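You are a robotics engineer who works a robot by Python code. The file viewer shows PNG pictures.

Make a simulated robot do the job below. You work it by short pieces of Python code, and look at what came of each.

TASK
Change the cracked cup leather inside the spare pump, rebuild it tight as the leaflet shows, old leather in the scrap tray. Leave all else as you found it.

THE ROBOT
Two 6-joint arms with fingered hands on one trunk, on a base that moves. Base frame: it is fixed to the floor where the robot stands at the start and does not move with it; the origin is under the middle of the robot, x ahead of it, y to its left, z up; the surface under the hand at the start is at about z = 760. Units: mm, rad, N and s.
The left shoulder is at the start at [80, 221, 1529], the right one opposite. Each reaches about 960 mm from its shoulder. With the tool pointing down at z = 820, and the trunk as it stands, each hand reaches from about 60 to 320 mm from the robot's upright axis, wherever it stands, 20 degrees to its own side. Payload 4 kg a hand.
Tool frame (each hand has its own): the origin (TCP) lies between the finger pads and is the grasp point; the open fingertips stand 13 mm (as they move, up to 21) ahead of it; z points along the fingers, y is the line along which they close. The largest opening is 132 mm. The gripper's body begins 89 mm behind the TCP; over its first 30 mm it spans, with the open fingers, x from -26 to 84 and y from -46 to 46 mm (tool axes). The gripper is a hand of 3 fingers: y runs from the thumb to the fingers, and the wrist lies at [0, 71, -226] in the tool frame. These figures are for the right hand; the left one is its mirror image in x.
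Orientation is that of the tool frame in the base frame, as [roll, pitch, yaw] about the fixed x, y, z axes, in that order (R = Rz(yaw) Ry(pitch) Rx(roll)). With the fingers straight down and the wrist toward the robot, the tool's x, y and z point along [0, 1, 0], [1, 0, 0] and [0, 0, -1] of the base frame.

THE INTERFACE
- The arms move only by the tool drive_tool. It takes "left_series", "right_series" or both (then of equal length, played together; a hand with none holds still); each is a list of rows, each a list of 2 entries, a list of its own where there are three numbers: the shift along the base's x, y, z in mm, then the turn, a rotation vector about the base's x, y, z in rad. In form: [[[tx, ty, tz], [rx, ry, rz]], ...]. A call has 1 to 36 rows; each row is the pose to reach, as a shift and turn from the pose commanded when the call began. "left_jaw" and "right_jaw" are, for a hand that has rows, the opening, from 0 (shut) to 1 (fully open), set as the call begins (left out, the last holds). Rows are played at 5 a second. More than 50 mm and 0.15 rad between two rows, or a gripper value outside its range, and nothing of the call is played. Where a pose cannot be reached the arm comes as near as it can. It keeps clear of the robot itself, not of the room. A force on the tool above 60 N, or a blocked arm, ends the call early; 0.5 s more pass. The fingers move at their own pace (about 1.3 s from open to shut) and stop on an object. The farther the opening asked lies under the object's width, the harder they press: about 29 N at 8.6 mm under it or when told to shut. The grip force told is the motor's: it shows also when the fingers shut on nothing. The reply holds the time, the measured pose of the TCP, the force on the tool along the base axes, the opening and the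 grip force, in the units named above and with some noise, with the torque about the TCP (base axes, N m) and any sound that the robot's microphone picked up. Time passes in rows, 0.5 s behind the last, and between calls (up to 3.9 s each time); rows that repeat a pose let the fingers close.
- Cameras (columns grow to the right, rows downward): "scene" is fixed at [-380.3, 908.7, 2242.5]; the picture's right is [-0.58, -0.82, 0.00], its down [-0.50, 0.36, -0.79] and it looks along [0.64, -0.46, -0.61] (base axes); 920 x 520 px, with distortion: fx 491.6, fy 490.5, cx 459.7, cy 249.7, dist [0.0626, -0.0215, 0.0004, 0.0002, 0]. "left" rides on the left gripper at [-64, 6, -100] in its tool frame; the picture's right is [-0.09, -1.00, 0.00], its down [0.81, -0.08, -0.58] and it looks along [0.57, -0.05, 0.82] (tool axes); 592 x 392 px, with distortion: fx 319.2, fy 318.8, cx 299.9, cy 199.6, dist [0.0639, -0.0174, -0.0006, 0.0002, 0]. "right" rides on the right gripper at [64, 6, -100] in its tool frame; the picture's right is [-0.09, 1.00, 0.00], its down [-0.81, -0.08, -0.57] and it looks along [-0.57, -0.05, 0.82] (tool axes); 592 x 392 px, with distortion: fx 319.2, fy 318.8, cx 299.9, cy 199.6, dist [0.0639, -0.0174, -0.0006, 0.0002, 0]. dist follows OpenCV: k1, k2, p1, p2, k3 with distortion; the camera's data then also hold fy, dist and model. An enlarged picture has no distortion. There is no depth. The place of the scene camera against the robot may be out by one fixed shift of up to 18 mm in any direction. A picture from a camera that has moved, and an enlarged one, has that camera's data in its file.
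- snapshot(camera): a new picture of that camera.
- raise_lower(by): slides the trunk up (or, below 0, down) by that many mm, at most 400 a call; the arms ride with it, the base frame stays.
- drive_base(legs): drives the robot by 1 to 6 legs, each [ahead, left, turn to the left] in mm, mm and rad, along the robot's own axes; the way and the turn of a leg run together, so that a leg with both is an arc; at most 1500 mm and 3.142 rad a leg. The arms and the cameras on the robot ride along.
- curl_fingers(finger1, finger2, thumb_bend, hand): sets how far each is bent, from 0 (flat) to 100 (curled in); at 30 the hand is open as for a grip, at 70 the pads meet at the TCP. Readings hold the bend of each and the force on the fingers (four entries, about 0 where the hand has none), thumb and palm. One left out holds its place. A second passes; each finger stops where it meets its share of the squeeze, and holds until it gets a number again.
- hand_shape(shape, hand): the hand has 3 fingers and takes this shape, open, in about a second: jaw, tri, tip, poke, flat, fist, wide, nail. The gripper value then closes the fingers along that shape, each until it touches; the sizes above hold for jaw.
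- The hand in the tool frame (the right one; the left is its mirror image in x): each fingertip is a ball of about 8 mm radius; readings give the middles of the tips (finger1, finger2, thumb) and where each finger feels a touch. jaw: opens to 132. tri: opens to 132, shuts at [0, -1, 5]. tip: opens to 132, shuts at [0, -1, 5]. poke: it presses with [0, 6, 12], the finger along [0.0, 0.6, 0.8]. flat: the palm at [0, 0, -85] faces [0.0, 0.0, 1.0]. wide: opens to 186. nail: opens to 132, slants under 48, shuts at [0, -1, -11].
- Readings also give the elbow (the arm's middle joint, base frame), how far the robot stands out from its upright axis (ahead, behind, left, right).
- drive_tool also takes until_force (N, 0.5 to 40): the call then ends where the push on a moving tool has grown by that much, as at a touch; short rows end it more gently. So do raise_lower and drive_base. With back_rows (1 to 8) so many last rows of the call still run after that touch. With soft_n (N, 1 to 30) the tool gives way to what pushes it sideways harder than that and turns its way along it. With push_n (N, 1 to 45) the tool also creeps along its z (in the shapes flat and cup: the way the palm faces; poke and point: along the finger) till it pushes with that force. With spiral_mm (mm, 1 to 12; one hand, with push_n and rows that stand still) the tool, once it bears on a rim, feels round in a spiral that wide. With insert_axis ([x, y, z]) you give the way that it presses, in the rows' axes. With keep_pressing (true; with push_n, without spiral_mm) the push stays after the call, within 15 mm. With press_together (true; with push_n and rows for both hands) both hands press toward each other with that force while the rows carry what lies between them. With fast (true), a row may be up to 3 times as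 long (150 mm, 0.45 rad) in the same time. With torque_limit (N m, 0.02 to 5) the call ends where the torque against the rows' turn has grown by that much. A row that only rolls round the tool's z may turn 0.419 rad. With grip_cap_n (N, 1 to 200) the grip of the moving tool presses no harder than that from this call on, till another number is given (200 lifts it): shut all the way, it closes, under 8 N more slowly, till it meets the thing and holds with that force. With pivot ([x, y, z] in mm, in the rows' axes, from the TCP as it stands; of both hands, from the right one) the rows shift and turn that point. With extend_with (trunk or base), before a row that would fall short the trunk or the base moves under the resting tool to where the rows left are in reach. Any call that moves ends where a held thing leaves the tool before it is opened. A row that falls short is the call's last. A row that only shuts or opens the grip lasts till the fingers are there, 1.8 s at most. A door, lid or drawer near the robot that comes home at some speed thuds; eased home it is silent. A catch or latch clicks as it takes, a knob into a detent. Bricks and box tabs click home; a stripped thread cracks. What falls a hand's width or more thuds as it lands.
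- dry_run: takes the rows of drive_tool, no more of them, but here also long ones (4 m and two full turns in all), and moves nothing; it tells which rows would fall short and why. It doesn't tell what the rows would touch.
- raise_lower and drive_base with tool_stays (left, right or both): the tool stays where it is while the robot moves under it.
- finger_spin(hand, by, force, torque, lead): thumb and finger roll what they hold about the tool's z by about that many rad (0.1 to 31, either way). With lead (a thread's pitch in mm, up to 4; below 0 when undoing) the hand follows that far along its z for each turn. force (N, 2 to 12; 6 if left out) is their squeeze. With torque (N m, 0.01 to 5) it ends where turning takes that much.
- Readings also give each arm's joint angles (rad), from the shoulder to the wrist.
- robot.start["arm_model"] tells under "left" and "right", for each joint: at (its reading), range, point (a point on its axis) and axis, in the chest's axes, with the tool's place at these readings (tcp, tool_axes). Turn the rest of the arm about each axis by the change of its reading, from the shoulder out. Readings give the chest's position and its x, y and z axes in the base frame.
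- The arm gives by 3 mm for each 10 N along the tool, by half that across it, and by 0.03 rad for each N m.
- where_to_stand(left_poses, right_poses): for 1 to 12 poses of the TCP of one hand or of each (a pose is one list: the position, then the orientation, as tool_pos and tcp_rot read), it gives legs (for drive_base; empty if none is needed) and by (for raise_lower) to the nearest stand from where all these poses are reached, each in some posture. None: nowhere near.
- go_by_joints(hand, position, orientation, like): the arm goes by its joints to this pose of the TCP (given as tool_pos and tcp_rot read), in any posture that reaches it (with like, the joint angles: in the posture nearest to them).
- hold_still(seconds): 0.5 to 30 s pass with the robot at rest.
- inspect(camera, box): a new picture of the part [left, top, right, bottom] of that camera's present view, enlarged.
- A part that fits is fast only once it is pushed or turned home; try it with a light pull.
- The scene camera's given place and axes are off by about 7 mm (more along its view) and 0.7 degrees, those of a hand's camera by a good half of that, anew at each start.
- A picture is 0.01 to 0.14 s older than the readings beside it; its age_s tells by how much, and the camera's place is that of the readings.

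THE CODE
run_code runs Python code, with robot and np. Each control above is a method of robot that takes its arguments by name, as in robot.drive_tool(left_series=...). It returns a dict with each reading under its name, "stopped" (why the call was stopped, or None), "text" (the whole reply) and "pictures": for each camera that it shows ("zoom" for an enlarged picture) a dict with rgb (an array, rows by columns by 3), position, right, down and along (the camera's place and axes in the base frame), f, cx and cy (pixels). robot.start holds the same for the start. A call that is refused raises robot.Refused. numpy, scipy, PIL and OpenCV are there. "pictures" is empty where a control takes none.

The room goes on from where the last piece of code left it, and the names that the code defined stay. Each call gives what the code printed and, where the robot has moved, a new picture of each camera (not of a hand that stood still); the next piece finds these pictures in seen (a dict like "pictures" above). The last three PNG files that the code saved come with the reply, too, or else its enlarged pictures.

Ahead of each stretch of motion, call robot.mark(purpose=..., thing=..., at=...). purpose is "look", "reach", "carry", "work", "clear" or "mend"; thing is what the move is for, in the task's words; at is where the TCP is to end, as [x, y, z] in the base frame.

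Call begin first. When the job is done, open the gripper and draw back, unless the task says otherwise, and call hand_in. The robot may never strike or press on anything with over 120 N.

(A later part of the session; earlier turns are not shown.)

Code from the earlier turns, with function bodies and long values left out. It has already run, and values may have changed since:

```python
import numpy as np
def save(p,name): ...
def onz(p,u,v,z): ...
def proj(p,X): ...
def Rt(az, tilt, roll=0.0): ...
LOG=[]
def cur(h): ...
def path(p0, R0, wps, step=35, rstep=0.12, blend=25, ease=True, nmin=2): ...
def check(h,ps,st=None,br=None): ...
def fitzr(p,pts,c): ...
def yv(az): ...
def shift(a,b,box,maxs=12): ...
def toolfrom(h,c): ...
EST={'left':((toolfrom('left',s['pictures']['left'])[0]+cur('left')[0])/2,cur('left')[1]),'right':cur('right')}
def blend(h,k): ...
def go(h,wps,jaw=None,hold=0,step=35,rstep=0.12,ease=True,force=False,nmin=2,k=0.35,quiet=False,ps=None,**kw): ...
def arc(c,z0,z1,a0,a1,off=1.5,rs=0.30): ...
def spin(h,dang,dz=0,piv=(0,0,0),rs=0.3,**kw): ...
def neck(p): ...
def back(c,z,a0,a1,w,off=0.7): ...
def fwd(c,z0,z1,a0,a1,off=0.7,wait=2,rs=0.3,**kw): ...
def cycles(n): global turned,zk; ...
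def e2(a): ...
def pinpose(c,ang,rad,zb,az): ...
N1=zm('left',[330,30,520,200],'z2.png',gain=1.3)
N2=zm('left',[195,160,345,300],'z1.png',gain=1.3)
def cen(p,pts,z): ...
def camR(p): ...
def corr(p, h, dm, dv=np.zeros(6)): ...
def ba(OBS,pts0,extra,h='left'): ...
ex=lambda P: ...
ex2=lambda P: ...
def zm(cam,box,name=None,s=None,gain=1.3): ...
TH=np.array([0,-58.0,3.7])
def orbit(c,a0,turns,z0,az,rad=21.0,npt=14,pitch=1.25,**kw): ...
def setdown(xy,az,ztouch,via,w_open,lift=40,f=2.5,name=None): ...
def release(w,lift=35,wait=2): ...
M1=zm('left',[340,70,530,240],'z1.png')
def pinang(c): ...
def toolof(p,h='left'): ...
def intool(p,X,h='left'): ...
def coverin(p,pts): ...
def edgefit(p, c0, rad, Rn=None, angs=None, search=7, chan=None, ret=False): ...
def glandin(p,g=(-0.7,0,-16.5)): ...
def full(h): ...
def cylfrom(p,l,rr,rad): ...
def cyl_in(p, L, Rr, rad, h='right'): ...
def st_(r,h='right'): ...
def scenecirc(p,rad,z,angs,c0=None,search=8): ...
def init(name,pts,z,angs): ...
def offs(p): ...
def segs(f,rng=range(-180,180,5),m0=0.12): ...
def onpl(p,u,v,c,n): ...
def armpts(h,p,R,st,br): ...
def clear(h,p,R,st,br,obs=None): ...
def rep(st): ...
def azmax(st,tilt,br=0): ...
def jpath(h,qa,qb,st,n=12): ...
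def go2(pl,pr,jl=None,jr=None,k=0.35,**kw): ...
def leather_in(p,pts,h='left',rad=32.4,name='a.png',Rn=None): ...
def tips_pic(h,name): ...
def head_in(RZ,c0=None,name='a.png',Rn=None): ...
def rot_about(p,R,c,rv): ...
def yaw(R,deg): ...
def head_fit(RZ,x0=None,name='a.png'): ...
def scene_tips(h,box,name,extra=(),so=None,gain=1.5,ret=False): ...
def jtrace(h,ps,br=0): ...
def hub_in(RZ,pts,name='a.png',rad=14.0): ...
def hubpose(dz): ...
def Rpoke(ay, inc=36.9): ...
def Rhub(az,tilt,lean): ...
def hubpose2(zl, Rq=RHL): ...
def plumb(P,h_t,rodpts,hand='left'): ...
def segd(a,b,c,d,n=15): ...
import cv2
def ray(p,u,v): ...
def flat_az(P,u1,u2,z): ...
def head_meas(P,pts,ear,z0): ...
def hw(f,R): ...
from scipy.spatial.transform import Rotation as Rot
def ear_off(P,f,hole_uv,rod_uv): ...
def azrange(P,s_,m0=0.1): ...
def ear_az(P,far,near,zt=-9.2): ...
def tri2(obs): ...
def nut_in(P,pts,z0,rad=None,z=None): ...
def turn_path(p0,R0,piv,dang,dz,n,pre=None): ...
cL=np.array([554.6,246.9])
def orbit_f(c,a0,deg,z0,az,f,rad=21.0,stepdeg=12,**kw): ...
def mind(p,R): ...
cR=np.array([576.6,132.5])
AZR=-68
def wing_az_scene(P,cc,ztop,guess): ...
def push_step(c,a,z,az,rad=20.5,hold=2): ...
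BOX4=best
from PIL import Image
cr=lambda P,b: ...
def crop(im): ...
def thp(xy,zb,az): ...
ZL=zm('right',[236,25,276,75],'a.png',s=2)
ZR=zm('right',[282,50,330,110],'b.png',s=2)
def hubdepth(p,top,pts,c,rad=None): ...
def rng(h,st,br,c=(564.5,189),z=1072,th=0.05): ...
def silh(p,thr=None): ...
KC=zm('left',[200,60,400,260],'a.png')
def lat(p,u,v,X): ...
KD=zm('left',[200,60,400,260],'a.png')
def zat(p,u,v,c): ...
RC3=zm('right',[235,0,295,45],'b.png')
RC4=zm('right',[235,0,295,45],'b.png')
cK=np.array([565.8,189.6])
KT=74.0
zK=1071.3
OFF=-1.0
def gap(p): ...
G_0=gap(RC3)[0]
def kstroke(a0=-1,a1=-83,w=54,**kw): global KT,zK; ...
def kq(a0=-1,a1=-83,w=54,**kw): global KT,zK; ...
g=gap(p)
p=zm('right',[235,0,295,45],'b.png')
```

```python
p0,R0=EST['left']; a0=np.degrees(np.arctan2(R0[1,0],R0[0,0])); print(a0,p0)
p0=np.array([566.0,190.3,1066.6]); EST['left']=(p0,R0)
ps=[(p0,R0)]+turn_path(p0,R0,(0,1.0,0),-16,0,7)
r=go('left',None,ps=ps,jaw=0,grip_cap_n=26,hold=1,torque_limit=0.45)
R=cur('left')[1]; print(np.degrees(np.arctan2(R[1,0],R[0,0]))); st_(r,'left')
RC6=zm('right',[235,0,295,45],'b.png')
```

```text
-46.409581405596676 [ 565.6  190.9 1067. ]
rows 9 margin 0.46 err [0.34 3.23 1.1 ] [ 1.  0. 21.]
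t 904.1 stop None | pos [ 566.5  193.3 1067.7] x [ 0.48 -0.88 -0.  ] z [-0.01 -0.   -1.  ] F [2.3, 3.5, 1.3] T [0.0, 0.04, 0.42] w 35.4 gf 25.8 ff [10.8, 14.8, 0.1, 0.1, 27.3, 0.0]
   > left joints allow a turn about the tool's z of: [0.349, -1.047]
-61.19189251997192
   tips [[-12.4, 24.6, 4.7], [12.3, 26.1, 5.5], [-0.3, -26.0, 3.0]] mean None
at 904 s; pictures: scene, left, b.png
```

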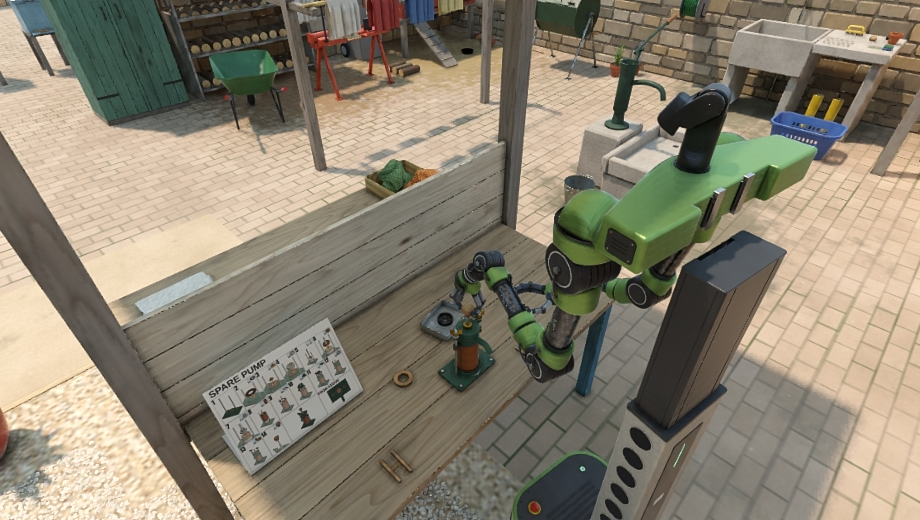

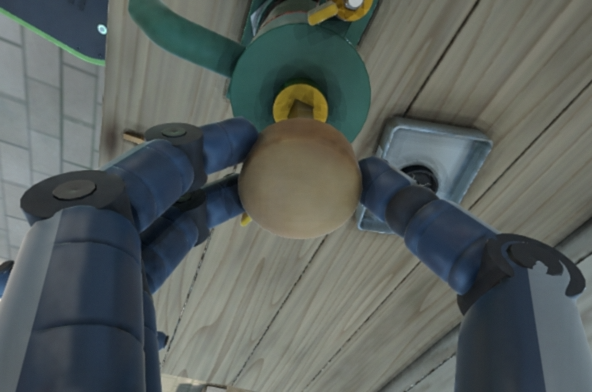

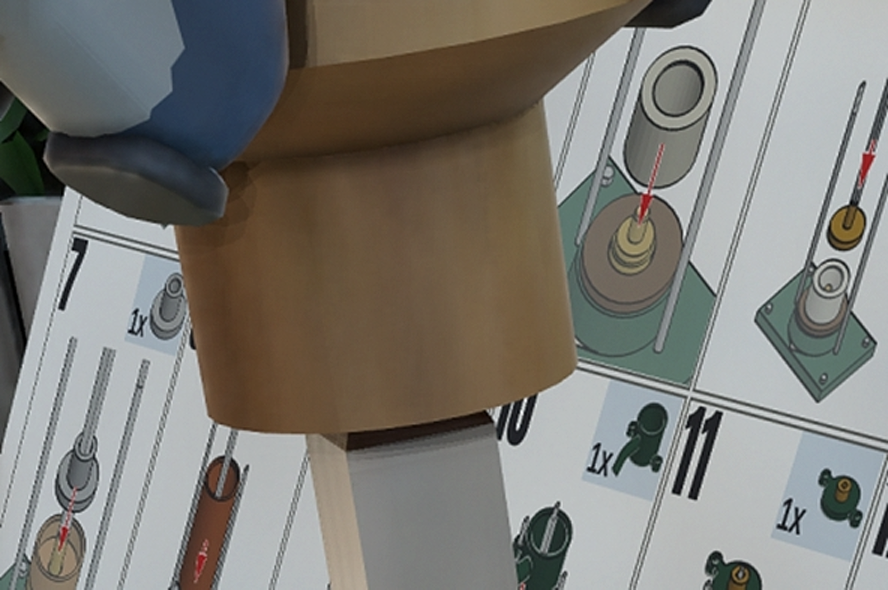

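```python
G_=globals()
for n in list(G_):
    v=G_[n]
    if isinstance(v,dict) and 'rgb' in v and 'position' in v and len(n)>1:
        P_=np.array(v['position']); 
        if P_[2]<2000:
            q=proj(v,np.r_[cR,1000])[0]; q2=proj(v,np.r_[cL,1000])[0]; H_,W_=v['rgb'].shape[:2]
            vis=[0<t[0]<W_ and 0<t[1]<H_ and (np.r_[c,1000]-P_)@np.array(v['along'])>0 for t,c in ((q,cR),(q2,cL))]
            if any(vis): print(n,P_.round(),np.round(v['along'],2),round(v['f']),vis)
```

```text
z1 [ 485. -110. 1097.] [ 0.25  0.74 -0.63] 2938 [np.True_, np.False_]
za [ 401.  402. 1142.] [ 0.47 -0.33 -0.82] 525 [np.True_, np.True_]
A1 [ 401.  402. 1142.] [ 0.47 -0.33 -0.82] 1531 [np.True_, np.True_]
B0 [ 510.  230. 1220.] [ 0.47 -0.33 -0.82] 319 [np.True_, np.True_]
B1 [ 510.  230. 1220.] [ 0.47 -0.33 -0.82] 1385 [np.True_, np.True_]
B2 [ 510.  230. 1220.] [ 0.47 -0.33 -0.82] 1950 [np.False_, np.True_]
K0 [ 509.  229. 1169.] [ 0.47 -0.33 -0.82] 1256 [np.True_, np.False_]
K1 [ 503.  220. 1171.] [ 0.52 -0.26 -0.81] 1256 [np.True_, np.False_]
K2 [ 542.  252. 1168.] [ 0.19 -0.54 -0.82] 1111 [np.True_, np.False_]
K3 [ 500.  179. 1169.] [ 0.56  0.09 -0.82] 1111 [np.True_, np.True_]
K4 [ 501.  196. 1202.] [ 0.57 -0.07 -0.82] 950 [np.True_, np.True_]
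N1 [ 476.  256. 1142.] [ 0.48 -0.32 -0.82] 1123 [np.False_, np.True_]
N2 [ 476.  256. 1142.] [ 0.48 -0.32 -0.82] 1348 [np.True_, np.False_]
N3 [ 453.  254. 1104.] [ 0.47 -0.33 -0.82] 1113 [np.False_, np.True_]
N4 [ 451.  254. 1106.] [ 0.47 -0.33 -0.82] 1113 [np.False_, np.True_]
N5 [ 452.  254. 1107.] [ 0.47 -0.33 -0.82] 1113 [np.False_, np.True_]
N6 [ 452.  255. 1109.] [ 0.47 -0.33 -0.82] 1113 [np.False_, np.True_]
N7 [ 518.  297. 1135.] [ 0.31 -0.49 -0.82] 1263 [np.False_, np.True_]
NG [ 523.  301. 1101.] [ 0.29 -0.5  -0.82] 1256 [np.False_, np.True_]
M1 [ 475.  135. 1133.] [ 0.33 -0.47 -0.82] 1115 [np.True_, np.False_]
M2 [ 543.  186. 1134.] [ 0.28 -0.5  -0.82] 1263 [np.True_, np.False_]
W1 [ 518.  300. 1135.] [ 0.29 -0.5  -0.82] 1269 [np.False_, np.True_]
G1 [ 513.  226. 1076.] [ 0.46 -0.35 -0.82] 760 [np.False_, np.True_]
G2 [ 513.  226. 1077.] [ 0.46 -0.35 -0.82] 760 [np.False_, np.True_]
G3 [ 515.  224. 1089.] [ 0.46 -0.35 -0.82] 760 [np.True_, np.True_]
G4 [ 515.  225. 1089.] [ 0.46 -0.35 -0.82] 760 [np.True_, np.True_]
G5 [ 514.  225. 1177.] [ 0.46 -0.35 -0.82] 675 [np.True_, np.True_]
COV_HIPIC [ 514.  225. 1177.] [ 0.46 -0.35 -0.82] 675 [np.True_, np.True_]
RB [ 572.   50. 1037.] [-0.02  0.6  -0.8 ] 319 [np.True_, np.False_]
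R1 [600. -18. 808.] [-0.12  0.9   0.42] 870 [np.False_, np.True_]
R3 [577.  84. 809.] [-0.12  0.9   0.42] 587 [np.False_, np.True_]
R4 [578.  84. 809.] [-0.12  0.9   0.42] 587 [np.False_, np.True_]
R5 [578.  87. 814.] [-0.12  0.9   0.42] 587 [np.False_, np.True_]
R6 [588.  32. 972.] [-0.12  0.9   0.42] 763 [np.True_, np.True_]
R7 [578.  81. 959.] [-0.11  0.85  0.51] 994 [np.True_, np.True_]
HG0 [ 570.  112. 1033.] [-0.06  0.6  -0.8 ] 597 [np.True_, np.False_]
HG1 [ 568.  112. 1043.] [-0.05  0.59 -0.8 ] 597 [np.True_, np.False_]
HG2 [ 567.  119. 1067.] [-0.05  0.55 -0.84] 597 [np.False_, np.True_]
HG3 [ 569.  119. 1132.] [-0.04  0.55 -0.84] 597 [np.False_, np.True_]
HEAD_HIPIC [ 569.  119. 1132.] [-0.04  0.55 -0.84] 1300 [np.True_, np.False_]
PIS_HIPIC [ 590.   90. 1204.] [-0.2   0.77 -0.6 ] 1684 [np.False_, np.True_]
PH2 [ 588.   88. 1213.] [-0.16  0.78 -0.6 ] 1684 [np.False_, np.True_]
PR_ [ 590.  -19. 1110.] [-0.11  0.77 -0.63] 703 [np.True_, np.True_]
HN2 [ 570.  114. 1135.] [-0.07  0.59 -0.81] 503 [np.True_, np.True_]
HN3 [ 567.  116. 1131.] [-0.06  0.56 -0.83] 503 [np.True_, np.True_]
HN4 [ 567.  118. 1100.] [-0.05  0.56 -0.82] 503 [np.True_, np.True_]
CG2 [ 515.  222. 1166.] [ 0.46 -0.34 -0.82] 636 [np.True_, np.True_]
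CG3 [ 514.  224. 1118.] [ 0.47 -0.34 -0.82] 636 [np.True_, np.True_]
CG4 [ 514.  225. 1089.] [ 0.46 -0.34 -0.82] 616 [np.True_, np.True_]
CG5 [ 516.  226. 1082.] [ 0.47 -0.35 -0.81] 616 [np.True_, np.True_]
CR [ 485. -110. 1097.] [ 0.25  0.74 -0.63] 1205 [np.True_, np.True_]
NU2 [ 519.  157. 1124.] [ 0.53 -0.21 -0.82] 1354 [np.True_, np.False_]
NU3 [ 495.  271. 1123.] [ 0.52 -0.24 -0.82] 1354 [np.False_, np.True_]
NU4 [ 518.  157. 1106.] [ 0.54 -0.21 -0.82] 1354 [np.True_, np.False_]
NU5 [ 563.  194. 1104.] [ 0.13 -0.57 -0.81] 1354 [np.True_, np.False_]
RN_A [ 484. -110. 1099.] [ 0.25  0.74 -0.63] 2553 [np.True_, np.False_]
RN_B [ 485. -110. 1098.] [ 0.25  0.74 -0.63] 2553 [np.True_, np.False_]
RN_C [ 484. -109. 1097.] [ 0.25  0.74 -0.63] 2553 [np.True_, np.False_]
ZL [ 485. -109. 1098.] [ 0.25  0.74 -0.63] 5176 [np.False_, np.True_]
ZR [ 485. -109. 1098.] [ 0.25  0.74 -0.63] 4279 [np.True_, np.False_]
KC [ 499.  191. 1191.] [ 0.57 -0.03 -0.82] 947 [np.True_, np.True_]
RC1 [ 485. -109. 1098.] [ 0.25  0.74 -0.63] 2787 [np.False_, np.True_]
KD [ 506.  193. 1184.] [ 0.57 -0.03 -0.82] 947 [np.True_, np.True_]
at 904 s; pictures: none, as the robot has not moved
```

```python
save(N1,'a.png'); save(M1,'b.png'); save(N2,'c.png')
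```

```text
at 904 s; pictures: a.png, b.png, c.png
```

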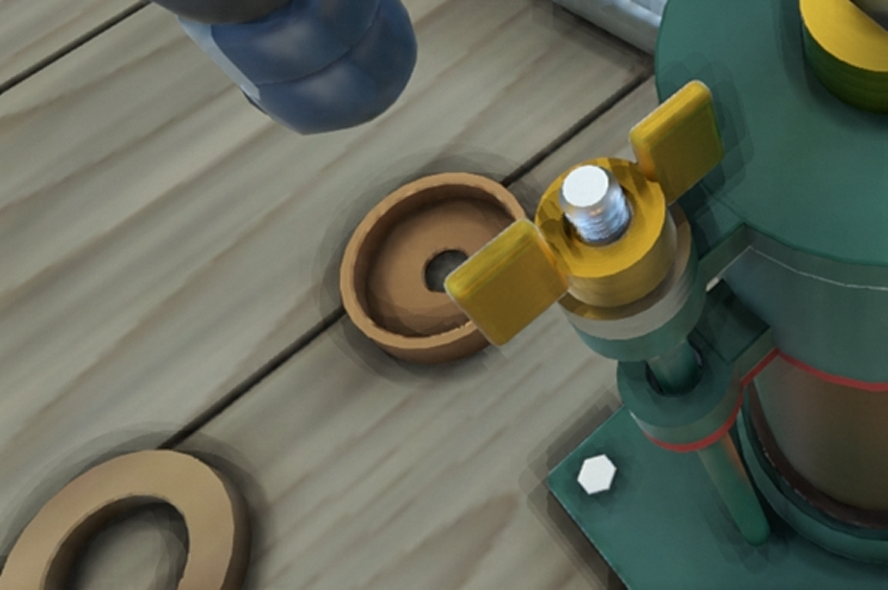

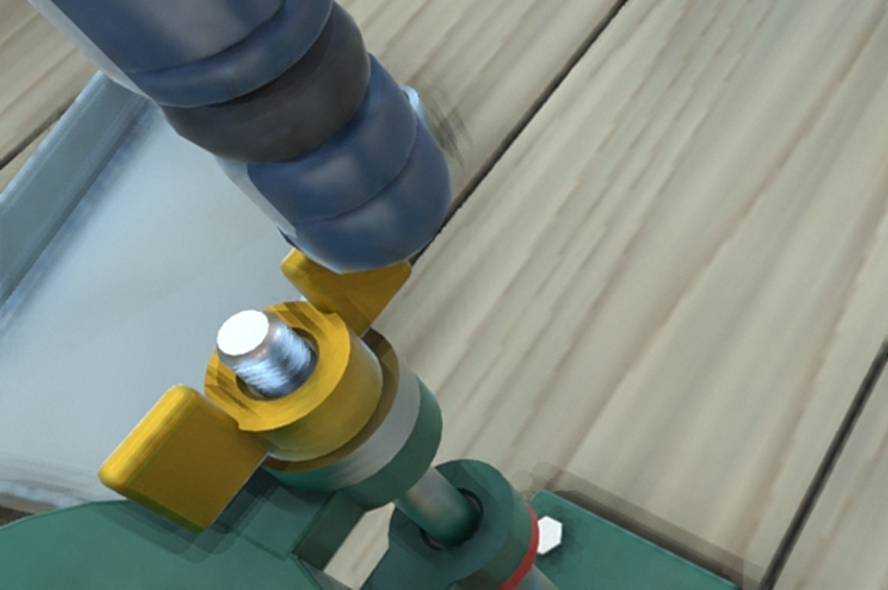

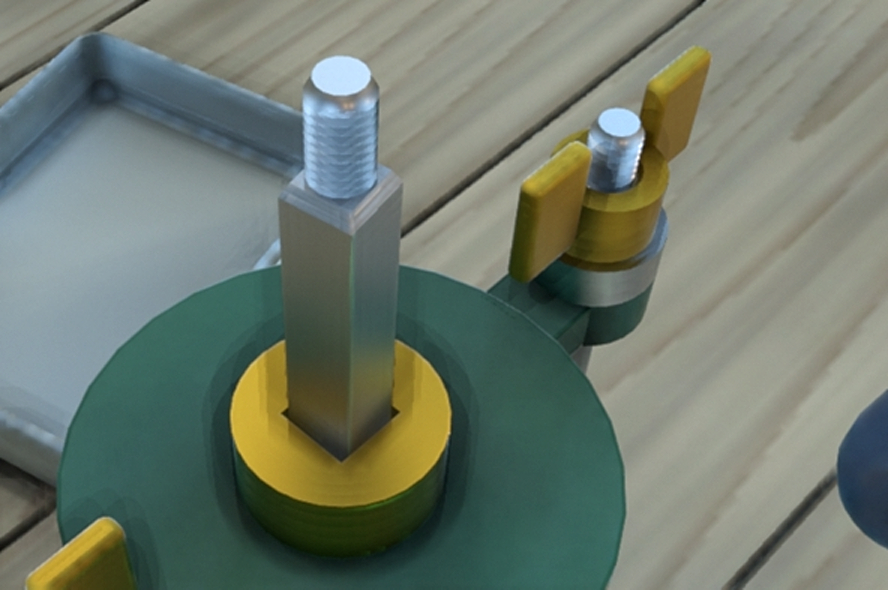

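```python
def depthfit(p,top,c,angs=None,name=None,crop=None,d0=9.0):
    im=cv2.GaussianBlur(p['rgb'].astype(np.float32),(0,0),0.8)
    o,v=ray(p,*top); v=np.array(v)
    T=o+v*np.linalg.norm(np.r_[c,1006.5]-o)
    # refine rod top: bright blob centroid
    def score(T,z,rad,angs):
        a=np.radians(angs); D=np.stack([np.cos(a),np.sin(a),0*a],1); X=T+[0,0,-z]
        u1=proj(p,X+D*(rad-0.22)); u2=proj(p,X+D*(rad+0.22))
        f=lambda u:cv2.remap(im,u[None,:,0].astype(np.float32),u[None,:,1].astype(np.float32),cv2.INTER_LINEAR)[0]
        return np.sqrt(np.linalg.norm(f(u1)-f(u2),axis=1)).mean()
    e1=np.array(p['right']); e2v=np.array(p['down']); A=np.arange(0,360,4)
    best=max(((score(T+a*e1+b*e2v,0,rr,A),a,b,rr) for a in np.arange(-.5,.51,.05) for b in np.arange(-.5,.51,.05) for rr in (2.7,2.8,2.9,3.0,3.1)))
    T=T+best[1]*e1+best[2]*e2v
    b2=max(((score(T,z,rr,A if angs is None else angs),z,rr) for z in np.arange(7.5,11,0.025) for rr in np.arange(8.7,9.31,0.05)))
    if name:
        out=p['rgb'].copy(); s=4; x0,y0,x1,y1=crop; out=cv2.resize(out[y0:y1,x0:x1],None,fx=s,fy=s,interpolation=cv2.INTER_CUBIC)
        a=np.radians(A); D=np.stack([np.cos(a),np.sin(a),0*a],1)
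        for u in np.r_[proj(p,T+D*best[3]),proj(p,T+[0,0,-b2[1]]+D*b2[2])]: cv2.circle(out,(int((u[0]-x0+.5)*s),int((u[1]-y0+.5)*s)),1,(255,0,0),-1)
        Image.fromarray(out).save(name)
    return np.round(best,2),np.round(b2,3)
print('orig R',depthfit(M1,(242,332),cR,name='a.png',crop=(180,270,400,460)))
print('orig R',depthfit(N2,(620,122),cR,name='b.png',crop=(530,90,700,250)))
print('orig L',depthfit(N1,(585,186),cL,name='c.png',crop=(510,130,710,300)))
print('now R',depthfit(ZR,(529,423),cR)); print('now L',depthfit(ZL,(344,466),cL))
print('now L (KD)',depthfit(KD,(132,529),cL),depthfit(KC,(139,507),cL))
```

```text
orig R (array([12.39,  0.05, -0.  ,  3.  ]), array([8.  , 9.45, 9.1 ]))
orig R (array([10.98, -0.15, -0.05,  3.1 ]), array([5.03, 9.45, 9.15]))
orig L (array([12.79, -0.  , -0.1 ,  3.  ]), array([7.66, 9.47, 9.1 ]))
now R (array([ 8.5 , -0.1 , -0.15,  3.  ]), array([6.3 , 9.4 , 8.95]))
now L (array([ 7.22,  0.05, -0.05,  2.9 ]), array([4.53, 9.32, 9.25]))
now L (KD) (array([11.8 , -0.  , -0.25,  3.  ]), array([6.99, 9.35, 8.9 ])) (array([11.94, -0.35, -0.05,  3.1 ]), array([6.62, 9.9 , 9.05]))
at 904 s; pictures: a.png, b.png, c.png
```

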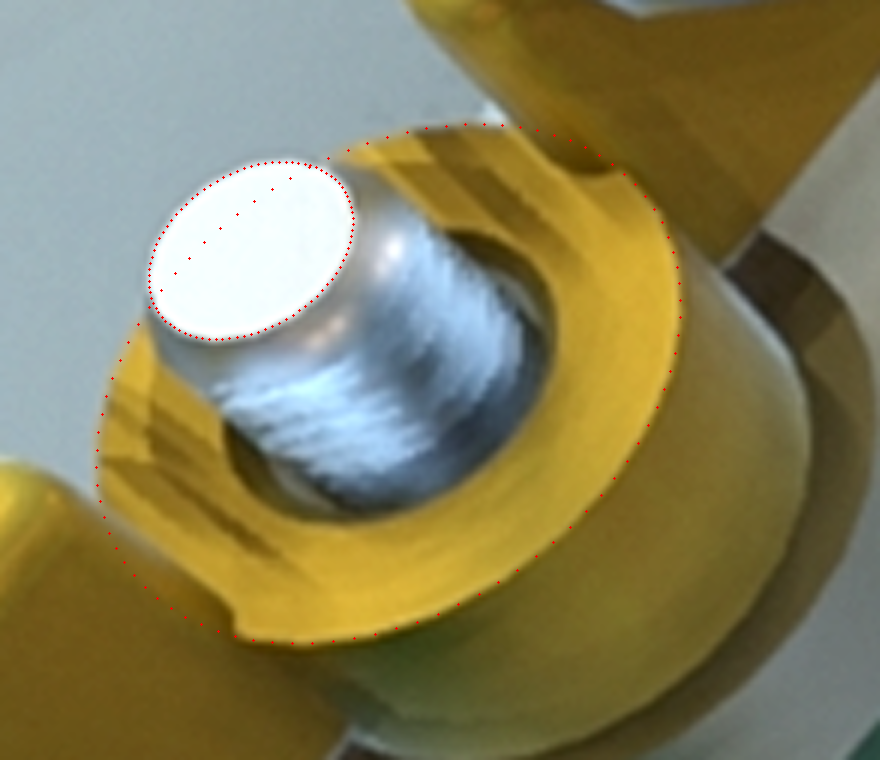

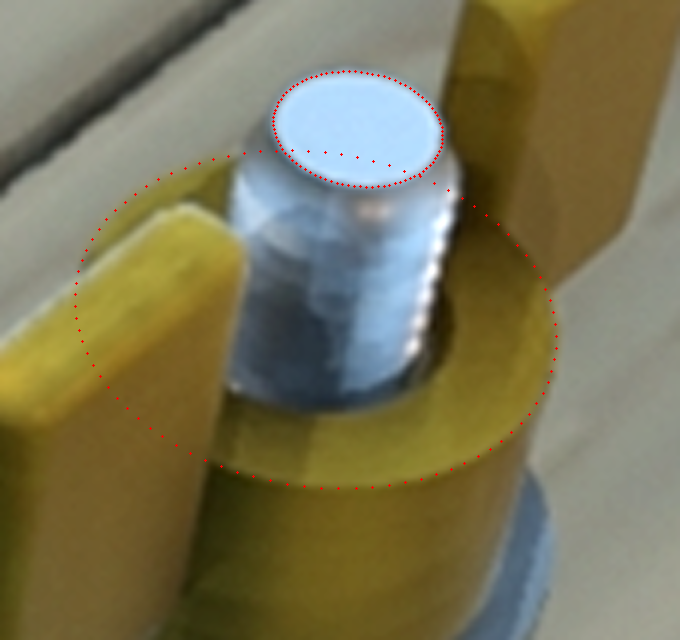

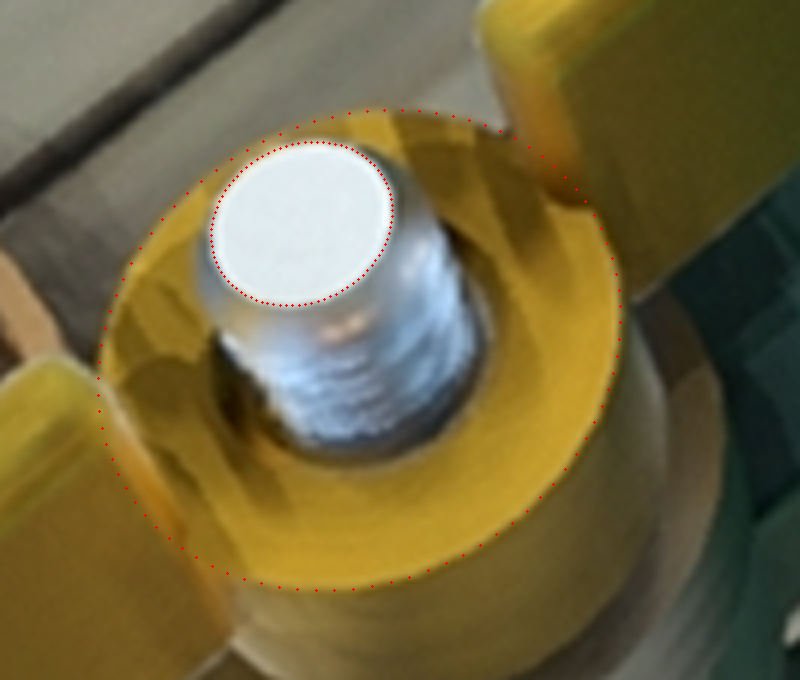

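```python
p0,R0=EST['left']; p0=np.array([566.3,190.8,1066.8]); R0=Rt(-62.3,0); EST['left']=(p0,R0)
w=[(p0+R0@[34,4,-3],Rt(-64,0),22),pinpose(cR,312,24,1038,AZR)+(35,),pinpose(cR,308,23,1001.5,AZR)+(18,)]
ps=[(p0,R0)]*2+path(p0,R0,w)
print(check('left',ps).round(2)); th_=np.array([p+R@TH for p,R in ps]); print(np.c_[th_,np.linalg.norm(th_[:,:2]-cK,axis=1)].round())
robot.mark(purpose='reach',thing='right wing nut',at=ps[-1][0].round().tolist())
r=go('left',None,ps=ps,jaw=98/132,grip_cap_n=26)
print(pinang(cR))
a=zm('right',[225,0,355,160],'a.png')
SE1=zm('scene',BOX4,'b.png',gain=1.0)
```

```text
[0.46 0.46 0.48 0.5  0.55 0.6  0.64 0.67 0.68]
[[ 618.  218. 1063.   59.]
 [ 618.  218. 1063.   59.]
 [ 622.  207. 1064.   59.]
 [ 630.  186. 1066.   64.]
 [ 616.  157. 1055.   60.]
 [ 600.  128. 1043.   71.]
 [ 592.  115. 1028.   80.]
 [ 591.  114. 1010.   79.]
 [ 591.  114. 1002.   79.]]
rows 9 margin 0.46 err [0.42 0.65 0.2 ] [3. 3. 8.]
t 907.3 stop None | pos [ 537.4   93.3 1005.4] x [ 0.38 -0.92 -0.  ] z [-0.  0. -1.] F [-0.4, 0.1, -0.1] T [-0.01, 0.0, -0.03] w 98.1 gf 0.1 ff [0.0, 0.0, 0.0, 0.0, 0.0, 0.1]
   > left joints allow a turn about the tool's z of: [0.524, -1.222]
(np.float64(310.35149828088674), np.float64(22.431334121922326), np.float64(1001.4071037530642))
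at 907 s; pictures: scene, left, a.png, b.png
```

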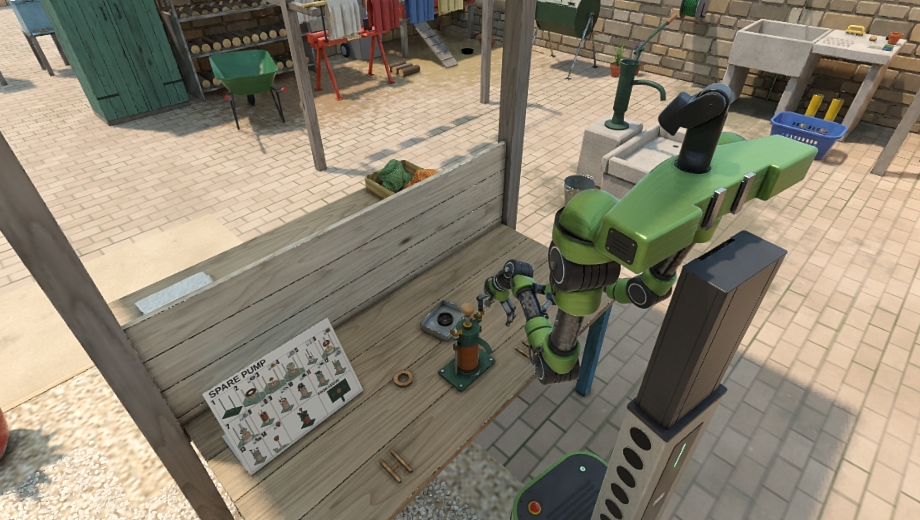

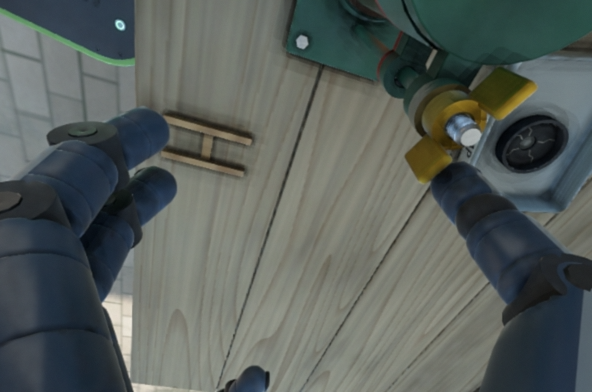

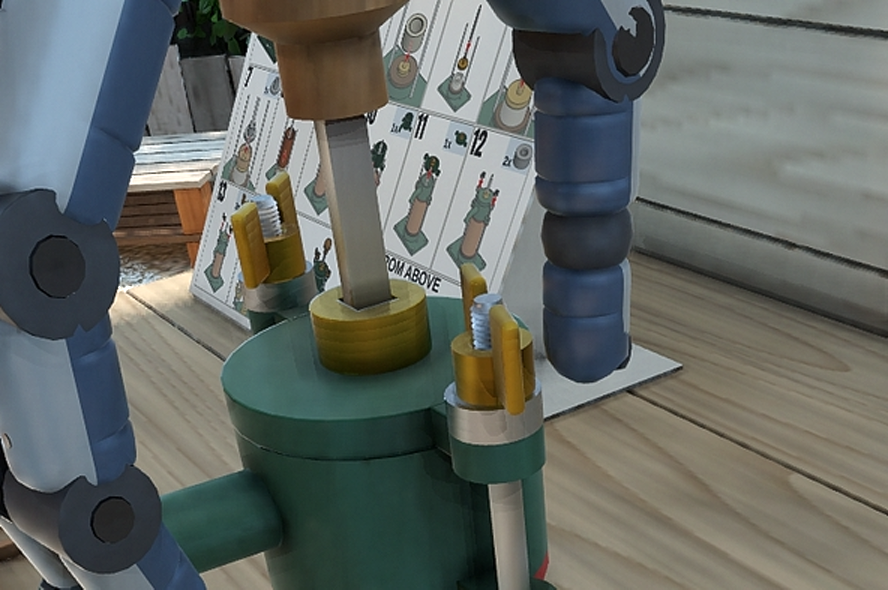

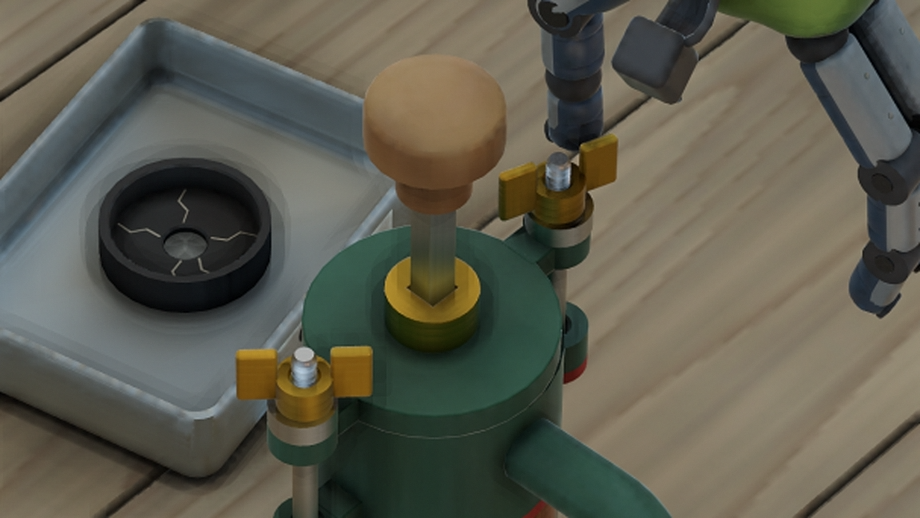

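```python
robot.mark(purpose='work',thing='right wing nut',at=pinpose(cR,240,20.5,1001.5,AZR)[0].round().tolist())
r=go('left',None,ps=[pinpose(cR,a,rd,1001.5,AZR) for a,rd in ((296,21.5),(282,20.5))],quiet=True,k=0)
aR=268; ft,an=push_step(cR,aR,1001.5,AZR,hold=1); hist=[(aR,an,ft)]
for i in range(6):
    aR-=12; ft,an=push_step(cR,aR,1001.5,AZR,hold=1); hist.append((aR,an,ft))
    if ft>17: break
a=zm('right',[262,50,342,130],'a.png')
SE2=zm('scene',BOX4,'b.png',gain=1.0)
```

```text
cmd 268 thumb 286.5 20.3 1001.5 Ft 7.7 F [ 7.9  0.4 -0.7] thumb f 7.2 []
cmd 256 thumb 277.5 19.3 1002.2 Ft 12.9 F [13.1 -0.4 -3. ] thumb f 12.6 []
cmd 244 thumb 267.8 19.3 1000.8 Ft 17.0 F [17.  -0.1 -1.7] thumb f 15.1 []
cmd 232 thumb 260.4 19.9 1002.5 Ft 19.1 F [19.3 -0.4 -4.4] thumb f 17.6 []
at 912 s; pictures: scene, left, a.png, b.png
```

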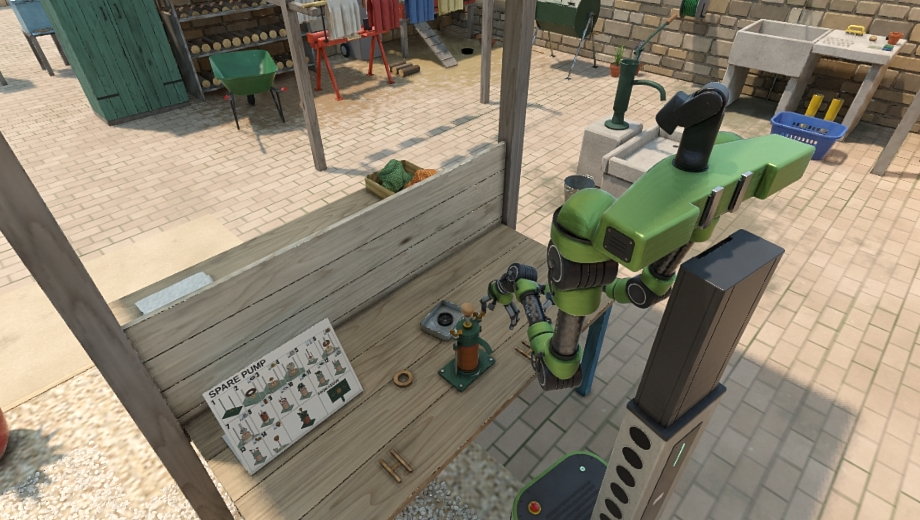

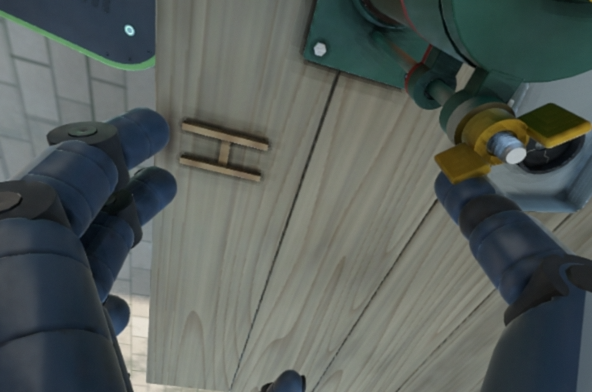

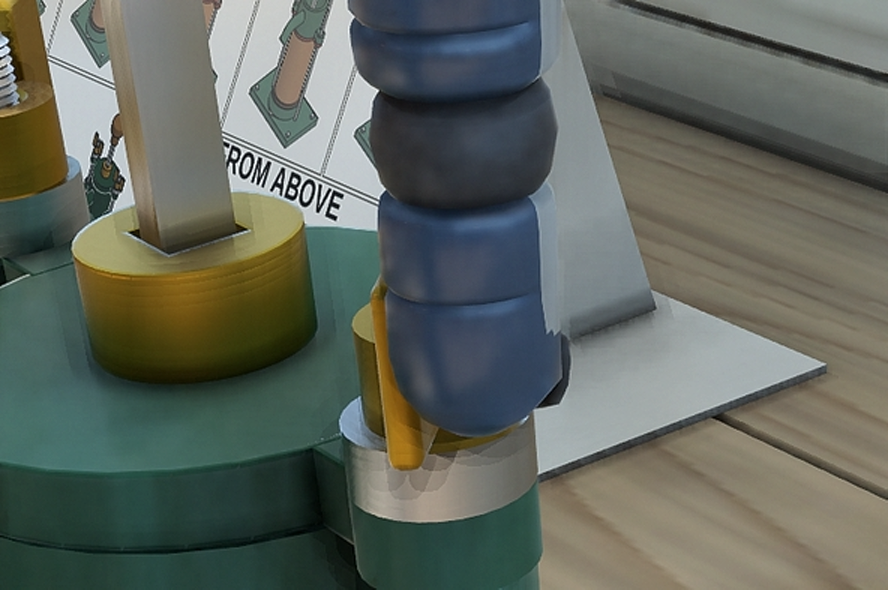

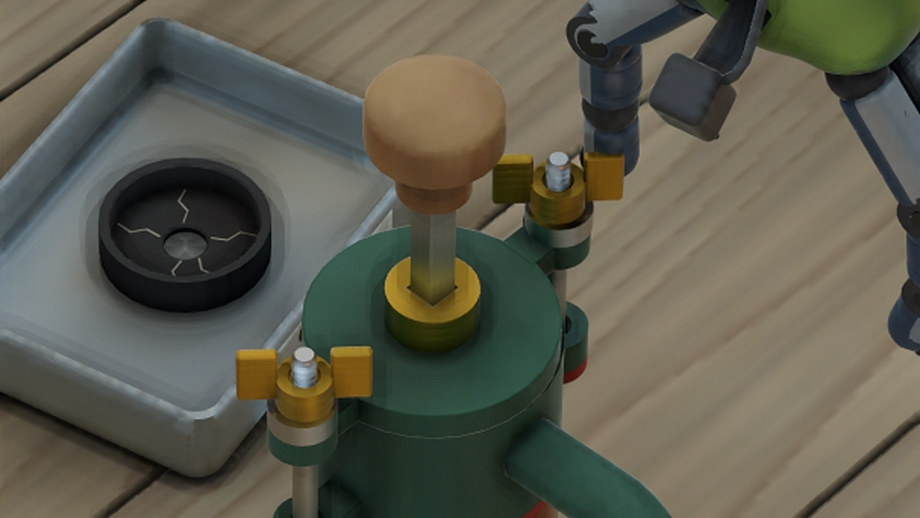

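```python
for i,l in enumerate(LOG):
    if 660<l['t']<779 and l['left_tool_pos'][2]<1030:
        R=Rot.from_euler('xyz',l['left_tcp_rot']).as_matrix(); t=np.array(l['left_tool_pos'])+R@np.array(l['left_fingertips'][2])
        c=cL if t[1]>190 else cR; d=t[:2]-c
        print(i,l['t'],'L' if t[1]>190 else 'R','az',round(np.degrees(np.arctan2(R[1,0],R[0,0]))),'w',l['left_grip_width'],'thumb',round(np.degrees(np.arctan2(d[1],d[0]))%360),round(np.linalg.norm(d),1),'F',l.get('left_mean force') or l['left_contact_force'],'ff',l['left_finger forces'][4],(l['stopped'] or '')[:50])
```

```text
239 661.3 L az 8 w 99.6 thumb 112 432.1 F [-0.8, 0.1, 0.3] ff 0.1 
240 663.9 L az 8 w 99.6 thumb 112 431.9 F [-0.8, 1.5, 0.0] ff 0.0 
241 667.6 L az 8 w 99.6 thumb 112 431.6 F [0.2, 0.8, 0.3] ff 0.0 
242 669.7 L az -8 w 94.3 thumb 111 429.6 F [-0.4, 1.0, -0.9] ff 0.0 
243 670.8 L az -8 w 75.5 thumb 112 422.5 F [0.22, 0.82, 0.23] ff 8.2 
244 672.1 L az -8 w 73.3 thumb 112 422.1 F [-0.12, 0.36, -0.05] ff 14.3 
245 673.4 L az -8 w 73.3 thumb 112 422.9 F [0.5, 0.1, -4.9] ff 13.8 
247 682.8 L az -41 w 73.0 thumb 330 48.7 F [0.7, -0.5, -5.1] ff 13.5 
248 685.5 L az -42 w 73.0 thumb 331 48.2 F [0.7, -0.5, -5.3] ff 13.8 
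249 687.2 L az -42 w 65.9 thumb 326 50.6 F [2.5, -1.3, -1.4] ff 14.9 stopped in row 6 (left hand): the force on the too
251 693.5 L az -26 w 33.7 thumb 130 237.7 F [-0.3, 0.2, -0.1] ff 0.1 
252 694.8 L az -28 w 33.7 thumb 129 231.4 F [0.1, -0.5, 0.7] ff 0.1 
253 696.6 L az -28 w 9.3 thumb 131 227.8 F [-0.13, -0.12, 6.73] ff 10.1 
254 698.4 L az -28 w 9.8 thumb 131 228.4 F [-0.1, -0.7, 0.3] ff 7.0 
256 702.9 L az -30 w 9.0 thumb 65 13.1 F [-0.3, 0.7, -0.6] ff 6.6 
257 705.6 L az -30 w 9.0 thumb 62 15.8 F [1.6, 1.1, -1.6] ff 8.1 stopped in row 11 (left hand): the force on the to
258 707.6 L az -72 w 9.5 thumb 24 14.9 F [-1.25, 2.07, 1.9] ff 10.8 
259 711.0 L az -40 w 97.8 thumb 22 21.5 F [0.0, -0.1, 0.4] ff 0.0 
260 715.2 L az -40 w 99.3 thumb 286 23.6 F [2.1, 0.3, 0.2] ff 1.7 
261 722.6 L az -40 w 99.0 thumb 132 20.9 F [-1.4, -0.7, -0.5] ff 1.8 
262 727.6 L az -40 w 96.1 thumb 266 26.2 F [0.0, -0.6, 1.1] ff 0.0 stopped in row 20 (left hand): the force on the to
264 731.6 L az -28 w 34.5 thumb 144 167.9 F [0.0, 0.5, 0.4] ff 0.1 
265 732.9 L az -28 w 34.5 thumb 144 167.9 F [0.1, -0.8, 1.5] ff 0.0 
266 734.4 L az -28 w 10.2 thumb 149 165.3 F [0.0, 0.25, 4.74] ff 5.5 
267 735.9 L az -28 w 10.5 thumb 148 167.0 F [0.1, -0.2, -0.1] ff 6.8 
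268 739.6 R az -27 w 10.1 thumb 67 17.1 F [-0.2, -0.3, 0.0] ff 6.7 
269 741.6 R az -27 w 10.0 thumb 62 16.1 F [-2.7, 1.8, 0.1] ff 8.3 stopped in row 8 (left hand): the force on the too
270 743.1 R az -27 w 9.0 thumb 66 15.3 F [-0.3, 0.5, 0.4] ff 7.2 
271 745.4 R az -82 w 10.8 thumb 8 15.2 F [1.0, 0.7, 1.2] ff 9.3 
272 748.5 R az -68 w 97.3 thumb 14 22.1 F [-0.3, 0.0, 0.3] ff 0.0 
273 755.3 R az -68 w 99.4 thumb 305 21.8 F [1.6, 2.1, 0.3] ff 1.9 
274 770.4 R az -68 w 97.7 thumb 124 21.0 F [-2.6, -1.9, 0.2] ff 2.7 
275 774.1 R az -67 w 98.5 thumb 320 19.4 F [4.5, 5.6, 1.4] ff 5.7 stopped in row 12 (left hand): the force on the to
276 775.0 R az -69 w 98.5 thumb 310 20.4 F [4.62, 6.01, 0.5] ff 6.8 
277 775.7 R az -69 w 97.2 thumb 303 22.2 F [6.04, 6.08, -0.23] ff 6.6 
278 776.5 R az -69 w 99.6 thumb 301 22.2 F [6.06, 5.8, -0.47] ff 7.2 
279 777.3 R az -69 w 99.7 thumb 290 22.4 F [7.96, 5.32, -0.43] ff 8.2 
280 778.4 R az -69 w 98.5 thumb 281 21.8 F [10.49, 3.59, -1.33] ff 9.9
at 912 s; pictures: none, as the robot has not moved
```

```python
ZS=zm('scene',[452,300,490,330],gain=1.2)
im=ZS['rgb']; 
qL=proj(ZS,onz(SE2,304,365,1003))[0]; qR=proj(ZS,onz(SE2,558,170,1003))[0]
def cr(q): x,y=int(q[0]),int(q[1]); return cv2.resize(im[y-50:y+70,x-100:x+100],None,fx=4,fy=4,interpolation=cv2.INTER_CUBIC),(x-100,y-50)
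A_,oa=cr(qL); B_,ob=cr(qR); Image.fromarray(np.vstack([A_,B_])).save('a.png'); print(oa,ob)
```

```text
(125, 458) (482, 184)
at 912 s; pictures: a.png
```

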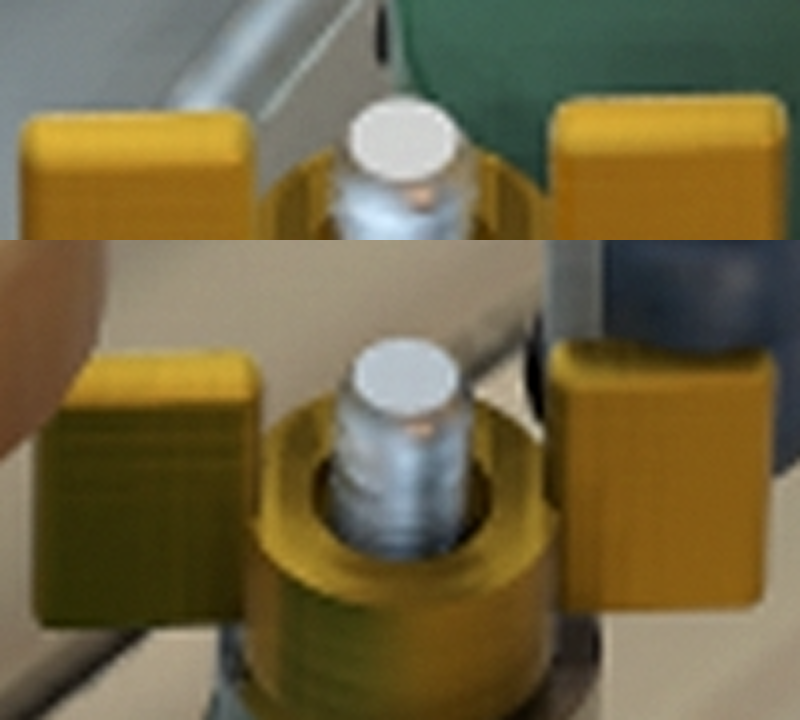

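```python
p0,R0=EST['left']; an=pinang(cR)[0]
t=np.array([np.sin(np.radians(an-12)),-np.cos(np.radians(an-12)),0])
r=go('left',None,ps=[(p0+2.2*t,R0)]*2,k=0)
print(pinang(cR),r.get('left_mean force'))
ZS2=zm('scene',[452,300,490,330],gain=1.2); im=ZS2['rgb']
B2_,ob=cr(qR); Image.fromarray(np.vstack([B_,B2_])).save('a.png')
```

```text
rows 2 margin 0.70 err [ 8.34 -3.03  1.5 ] [ -0.  -5. -15.]
t 912.4 stop None | pos [ 516.5   92.4 1006.7] x [ 0.36 -0.93  0.  ] z [ 0.01 -0.   -1.  ] F [21.2, -2.4, -3.7] T [-0.06, 0.12, -0.73] w 98.7 gf 0.2 ff [0.0, 0.0, 0.0, 0.0, 19.0, 0.0]
   > left joints allow a turn about the tool's z of: [0.524, -1.047]
(np.float64(255.7848230529781), np.float64(19.181346414744386), np.float64(1002.8726535581382)) None
at 912 s; pictures: scene, a.png
```

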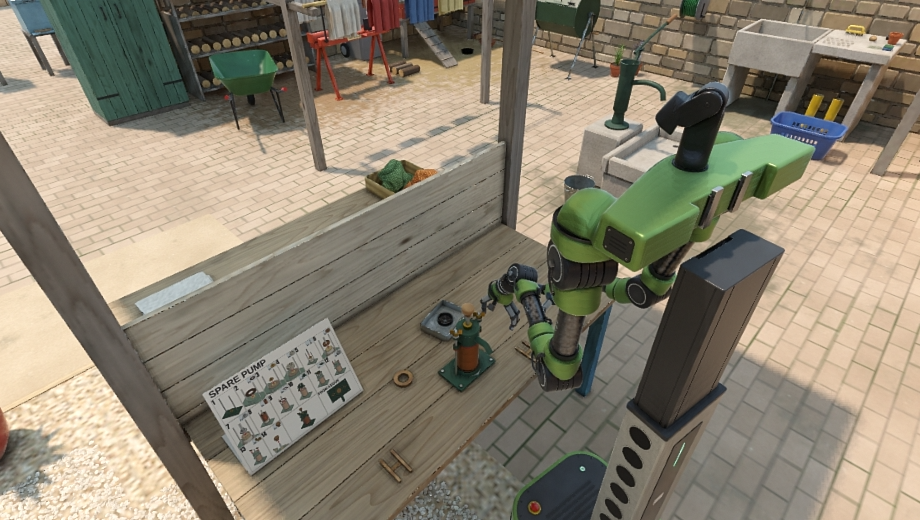

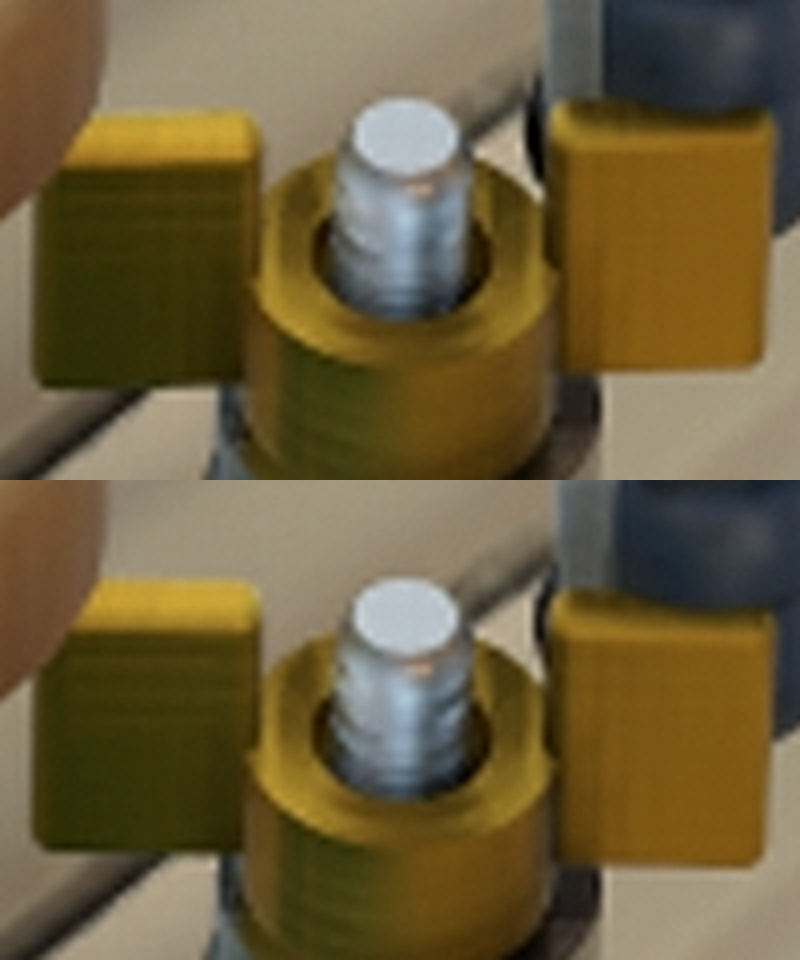

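```python
ZN=[zm('left',[440,90,590,200]) for i in range(3)]
save(ZN[0],'a.png')
for p in ZN: print(proj(p,np.r_[cR,1006.5]),p['position'])
```

```text
[[429.1  215.33]] [ 486.48  147.68 1104.69]
[[429.1  215.33]] [ 486.48  147.68 1104.69]
[[429.1  215.33]] [ 486.48  147.68 1104.69]
at 912 s; pictures: a.png
```

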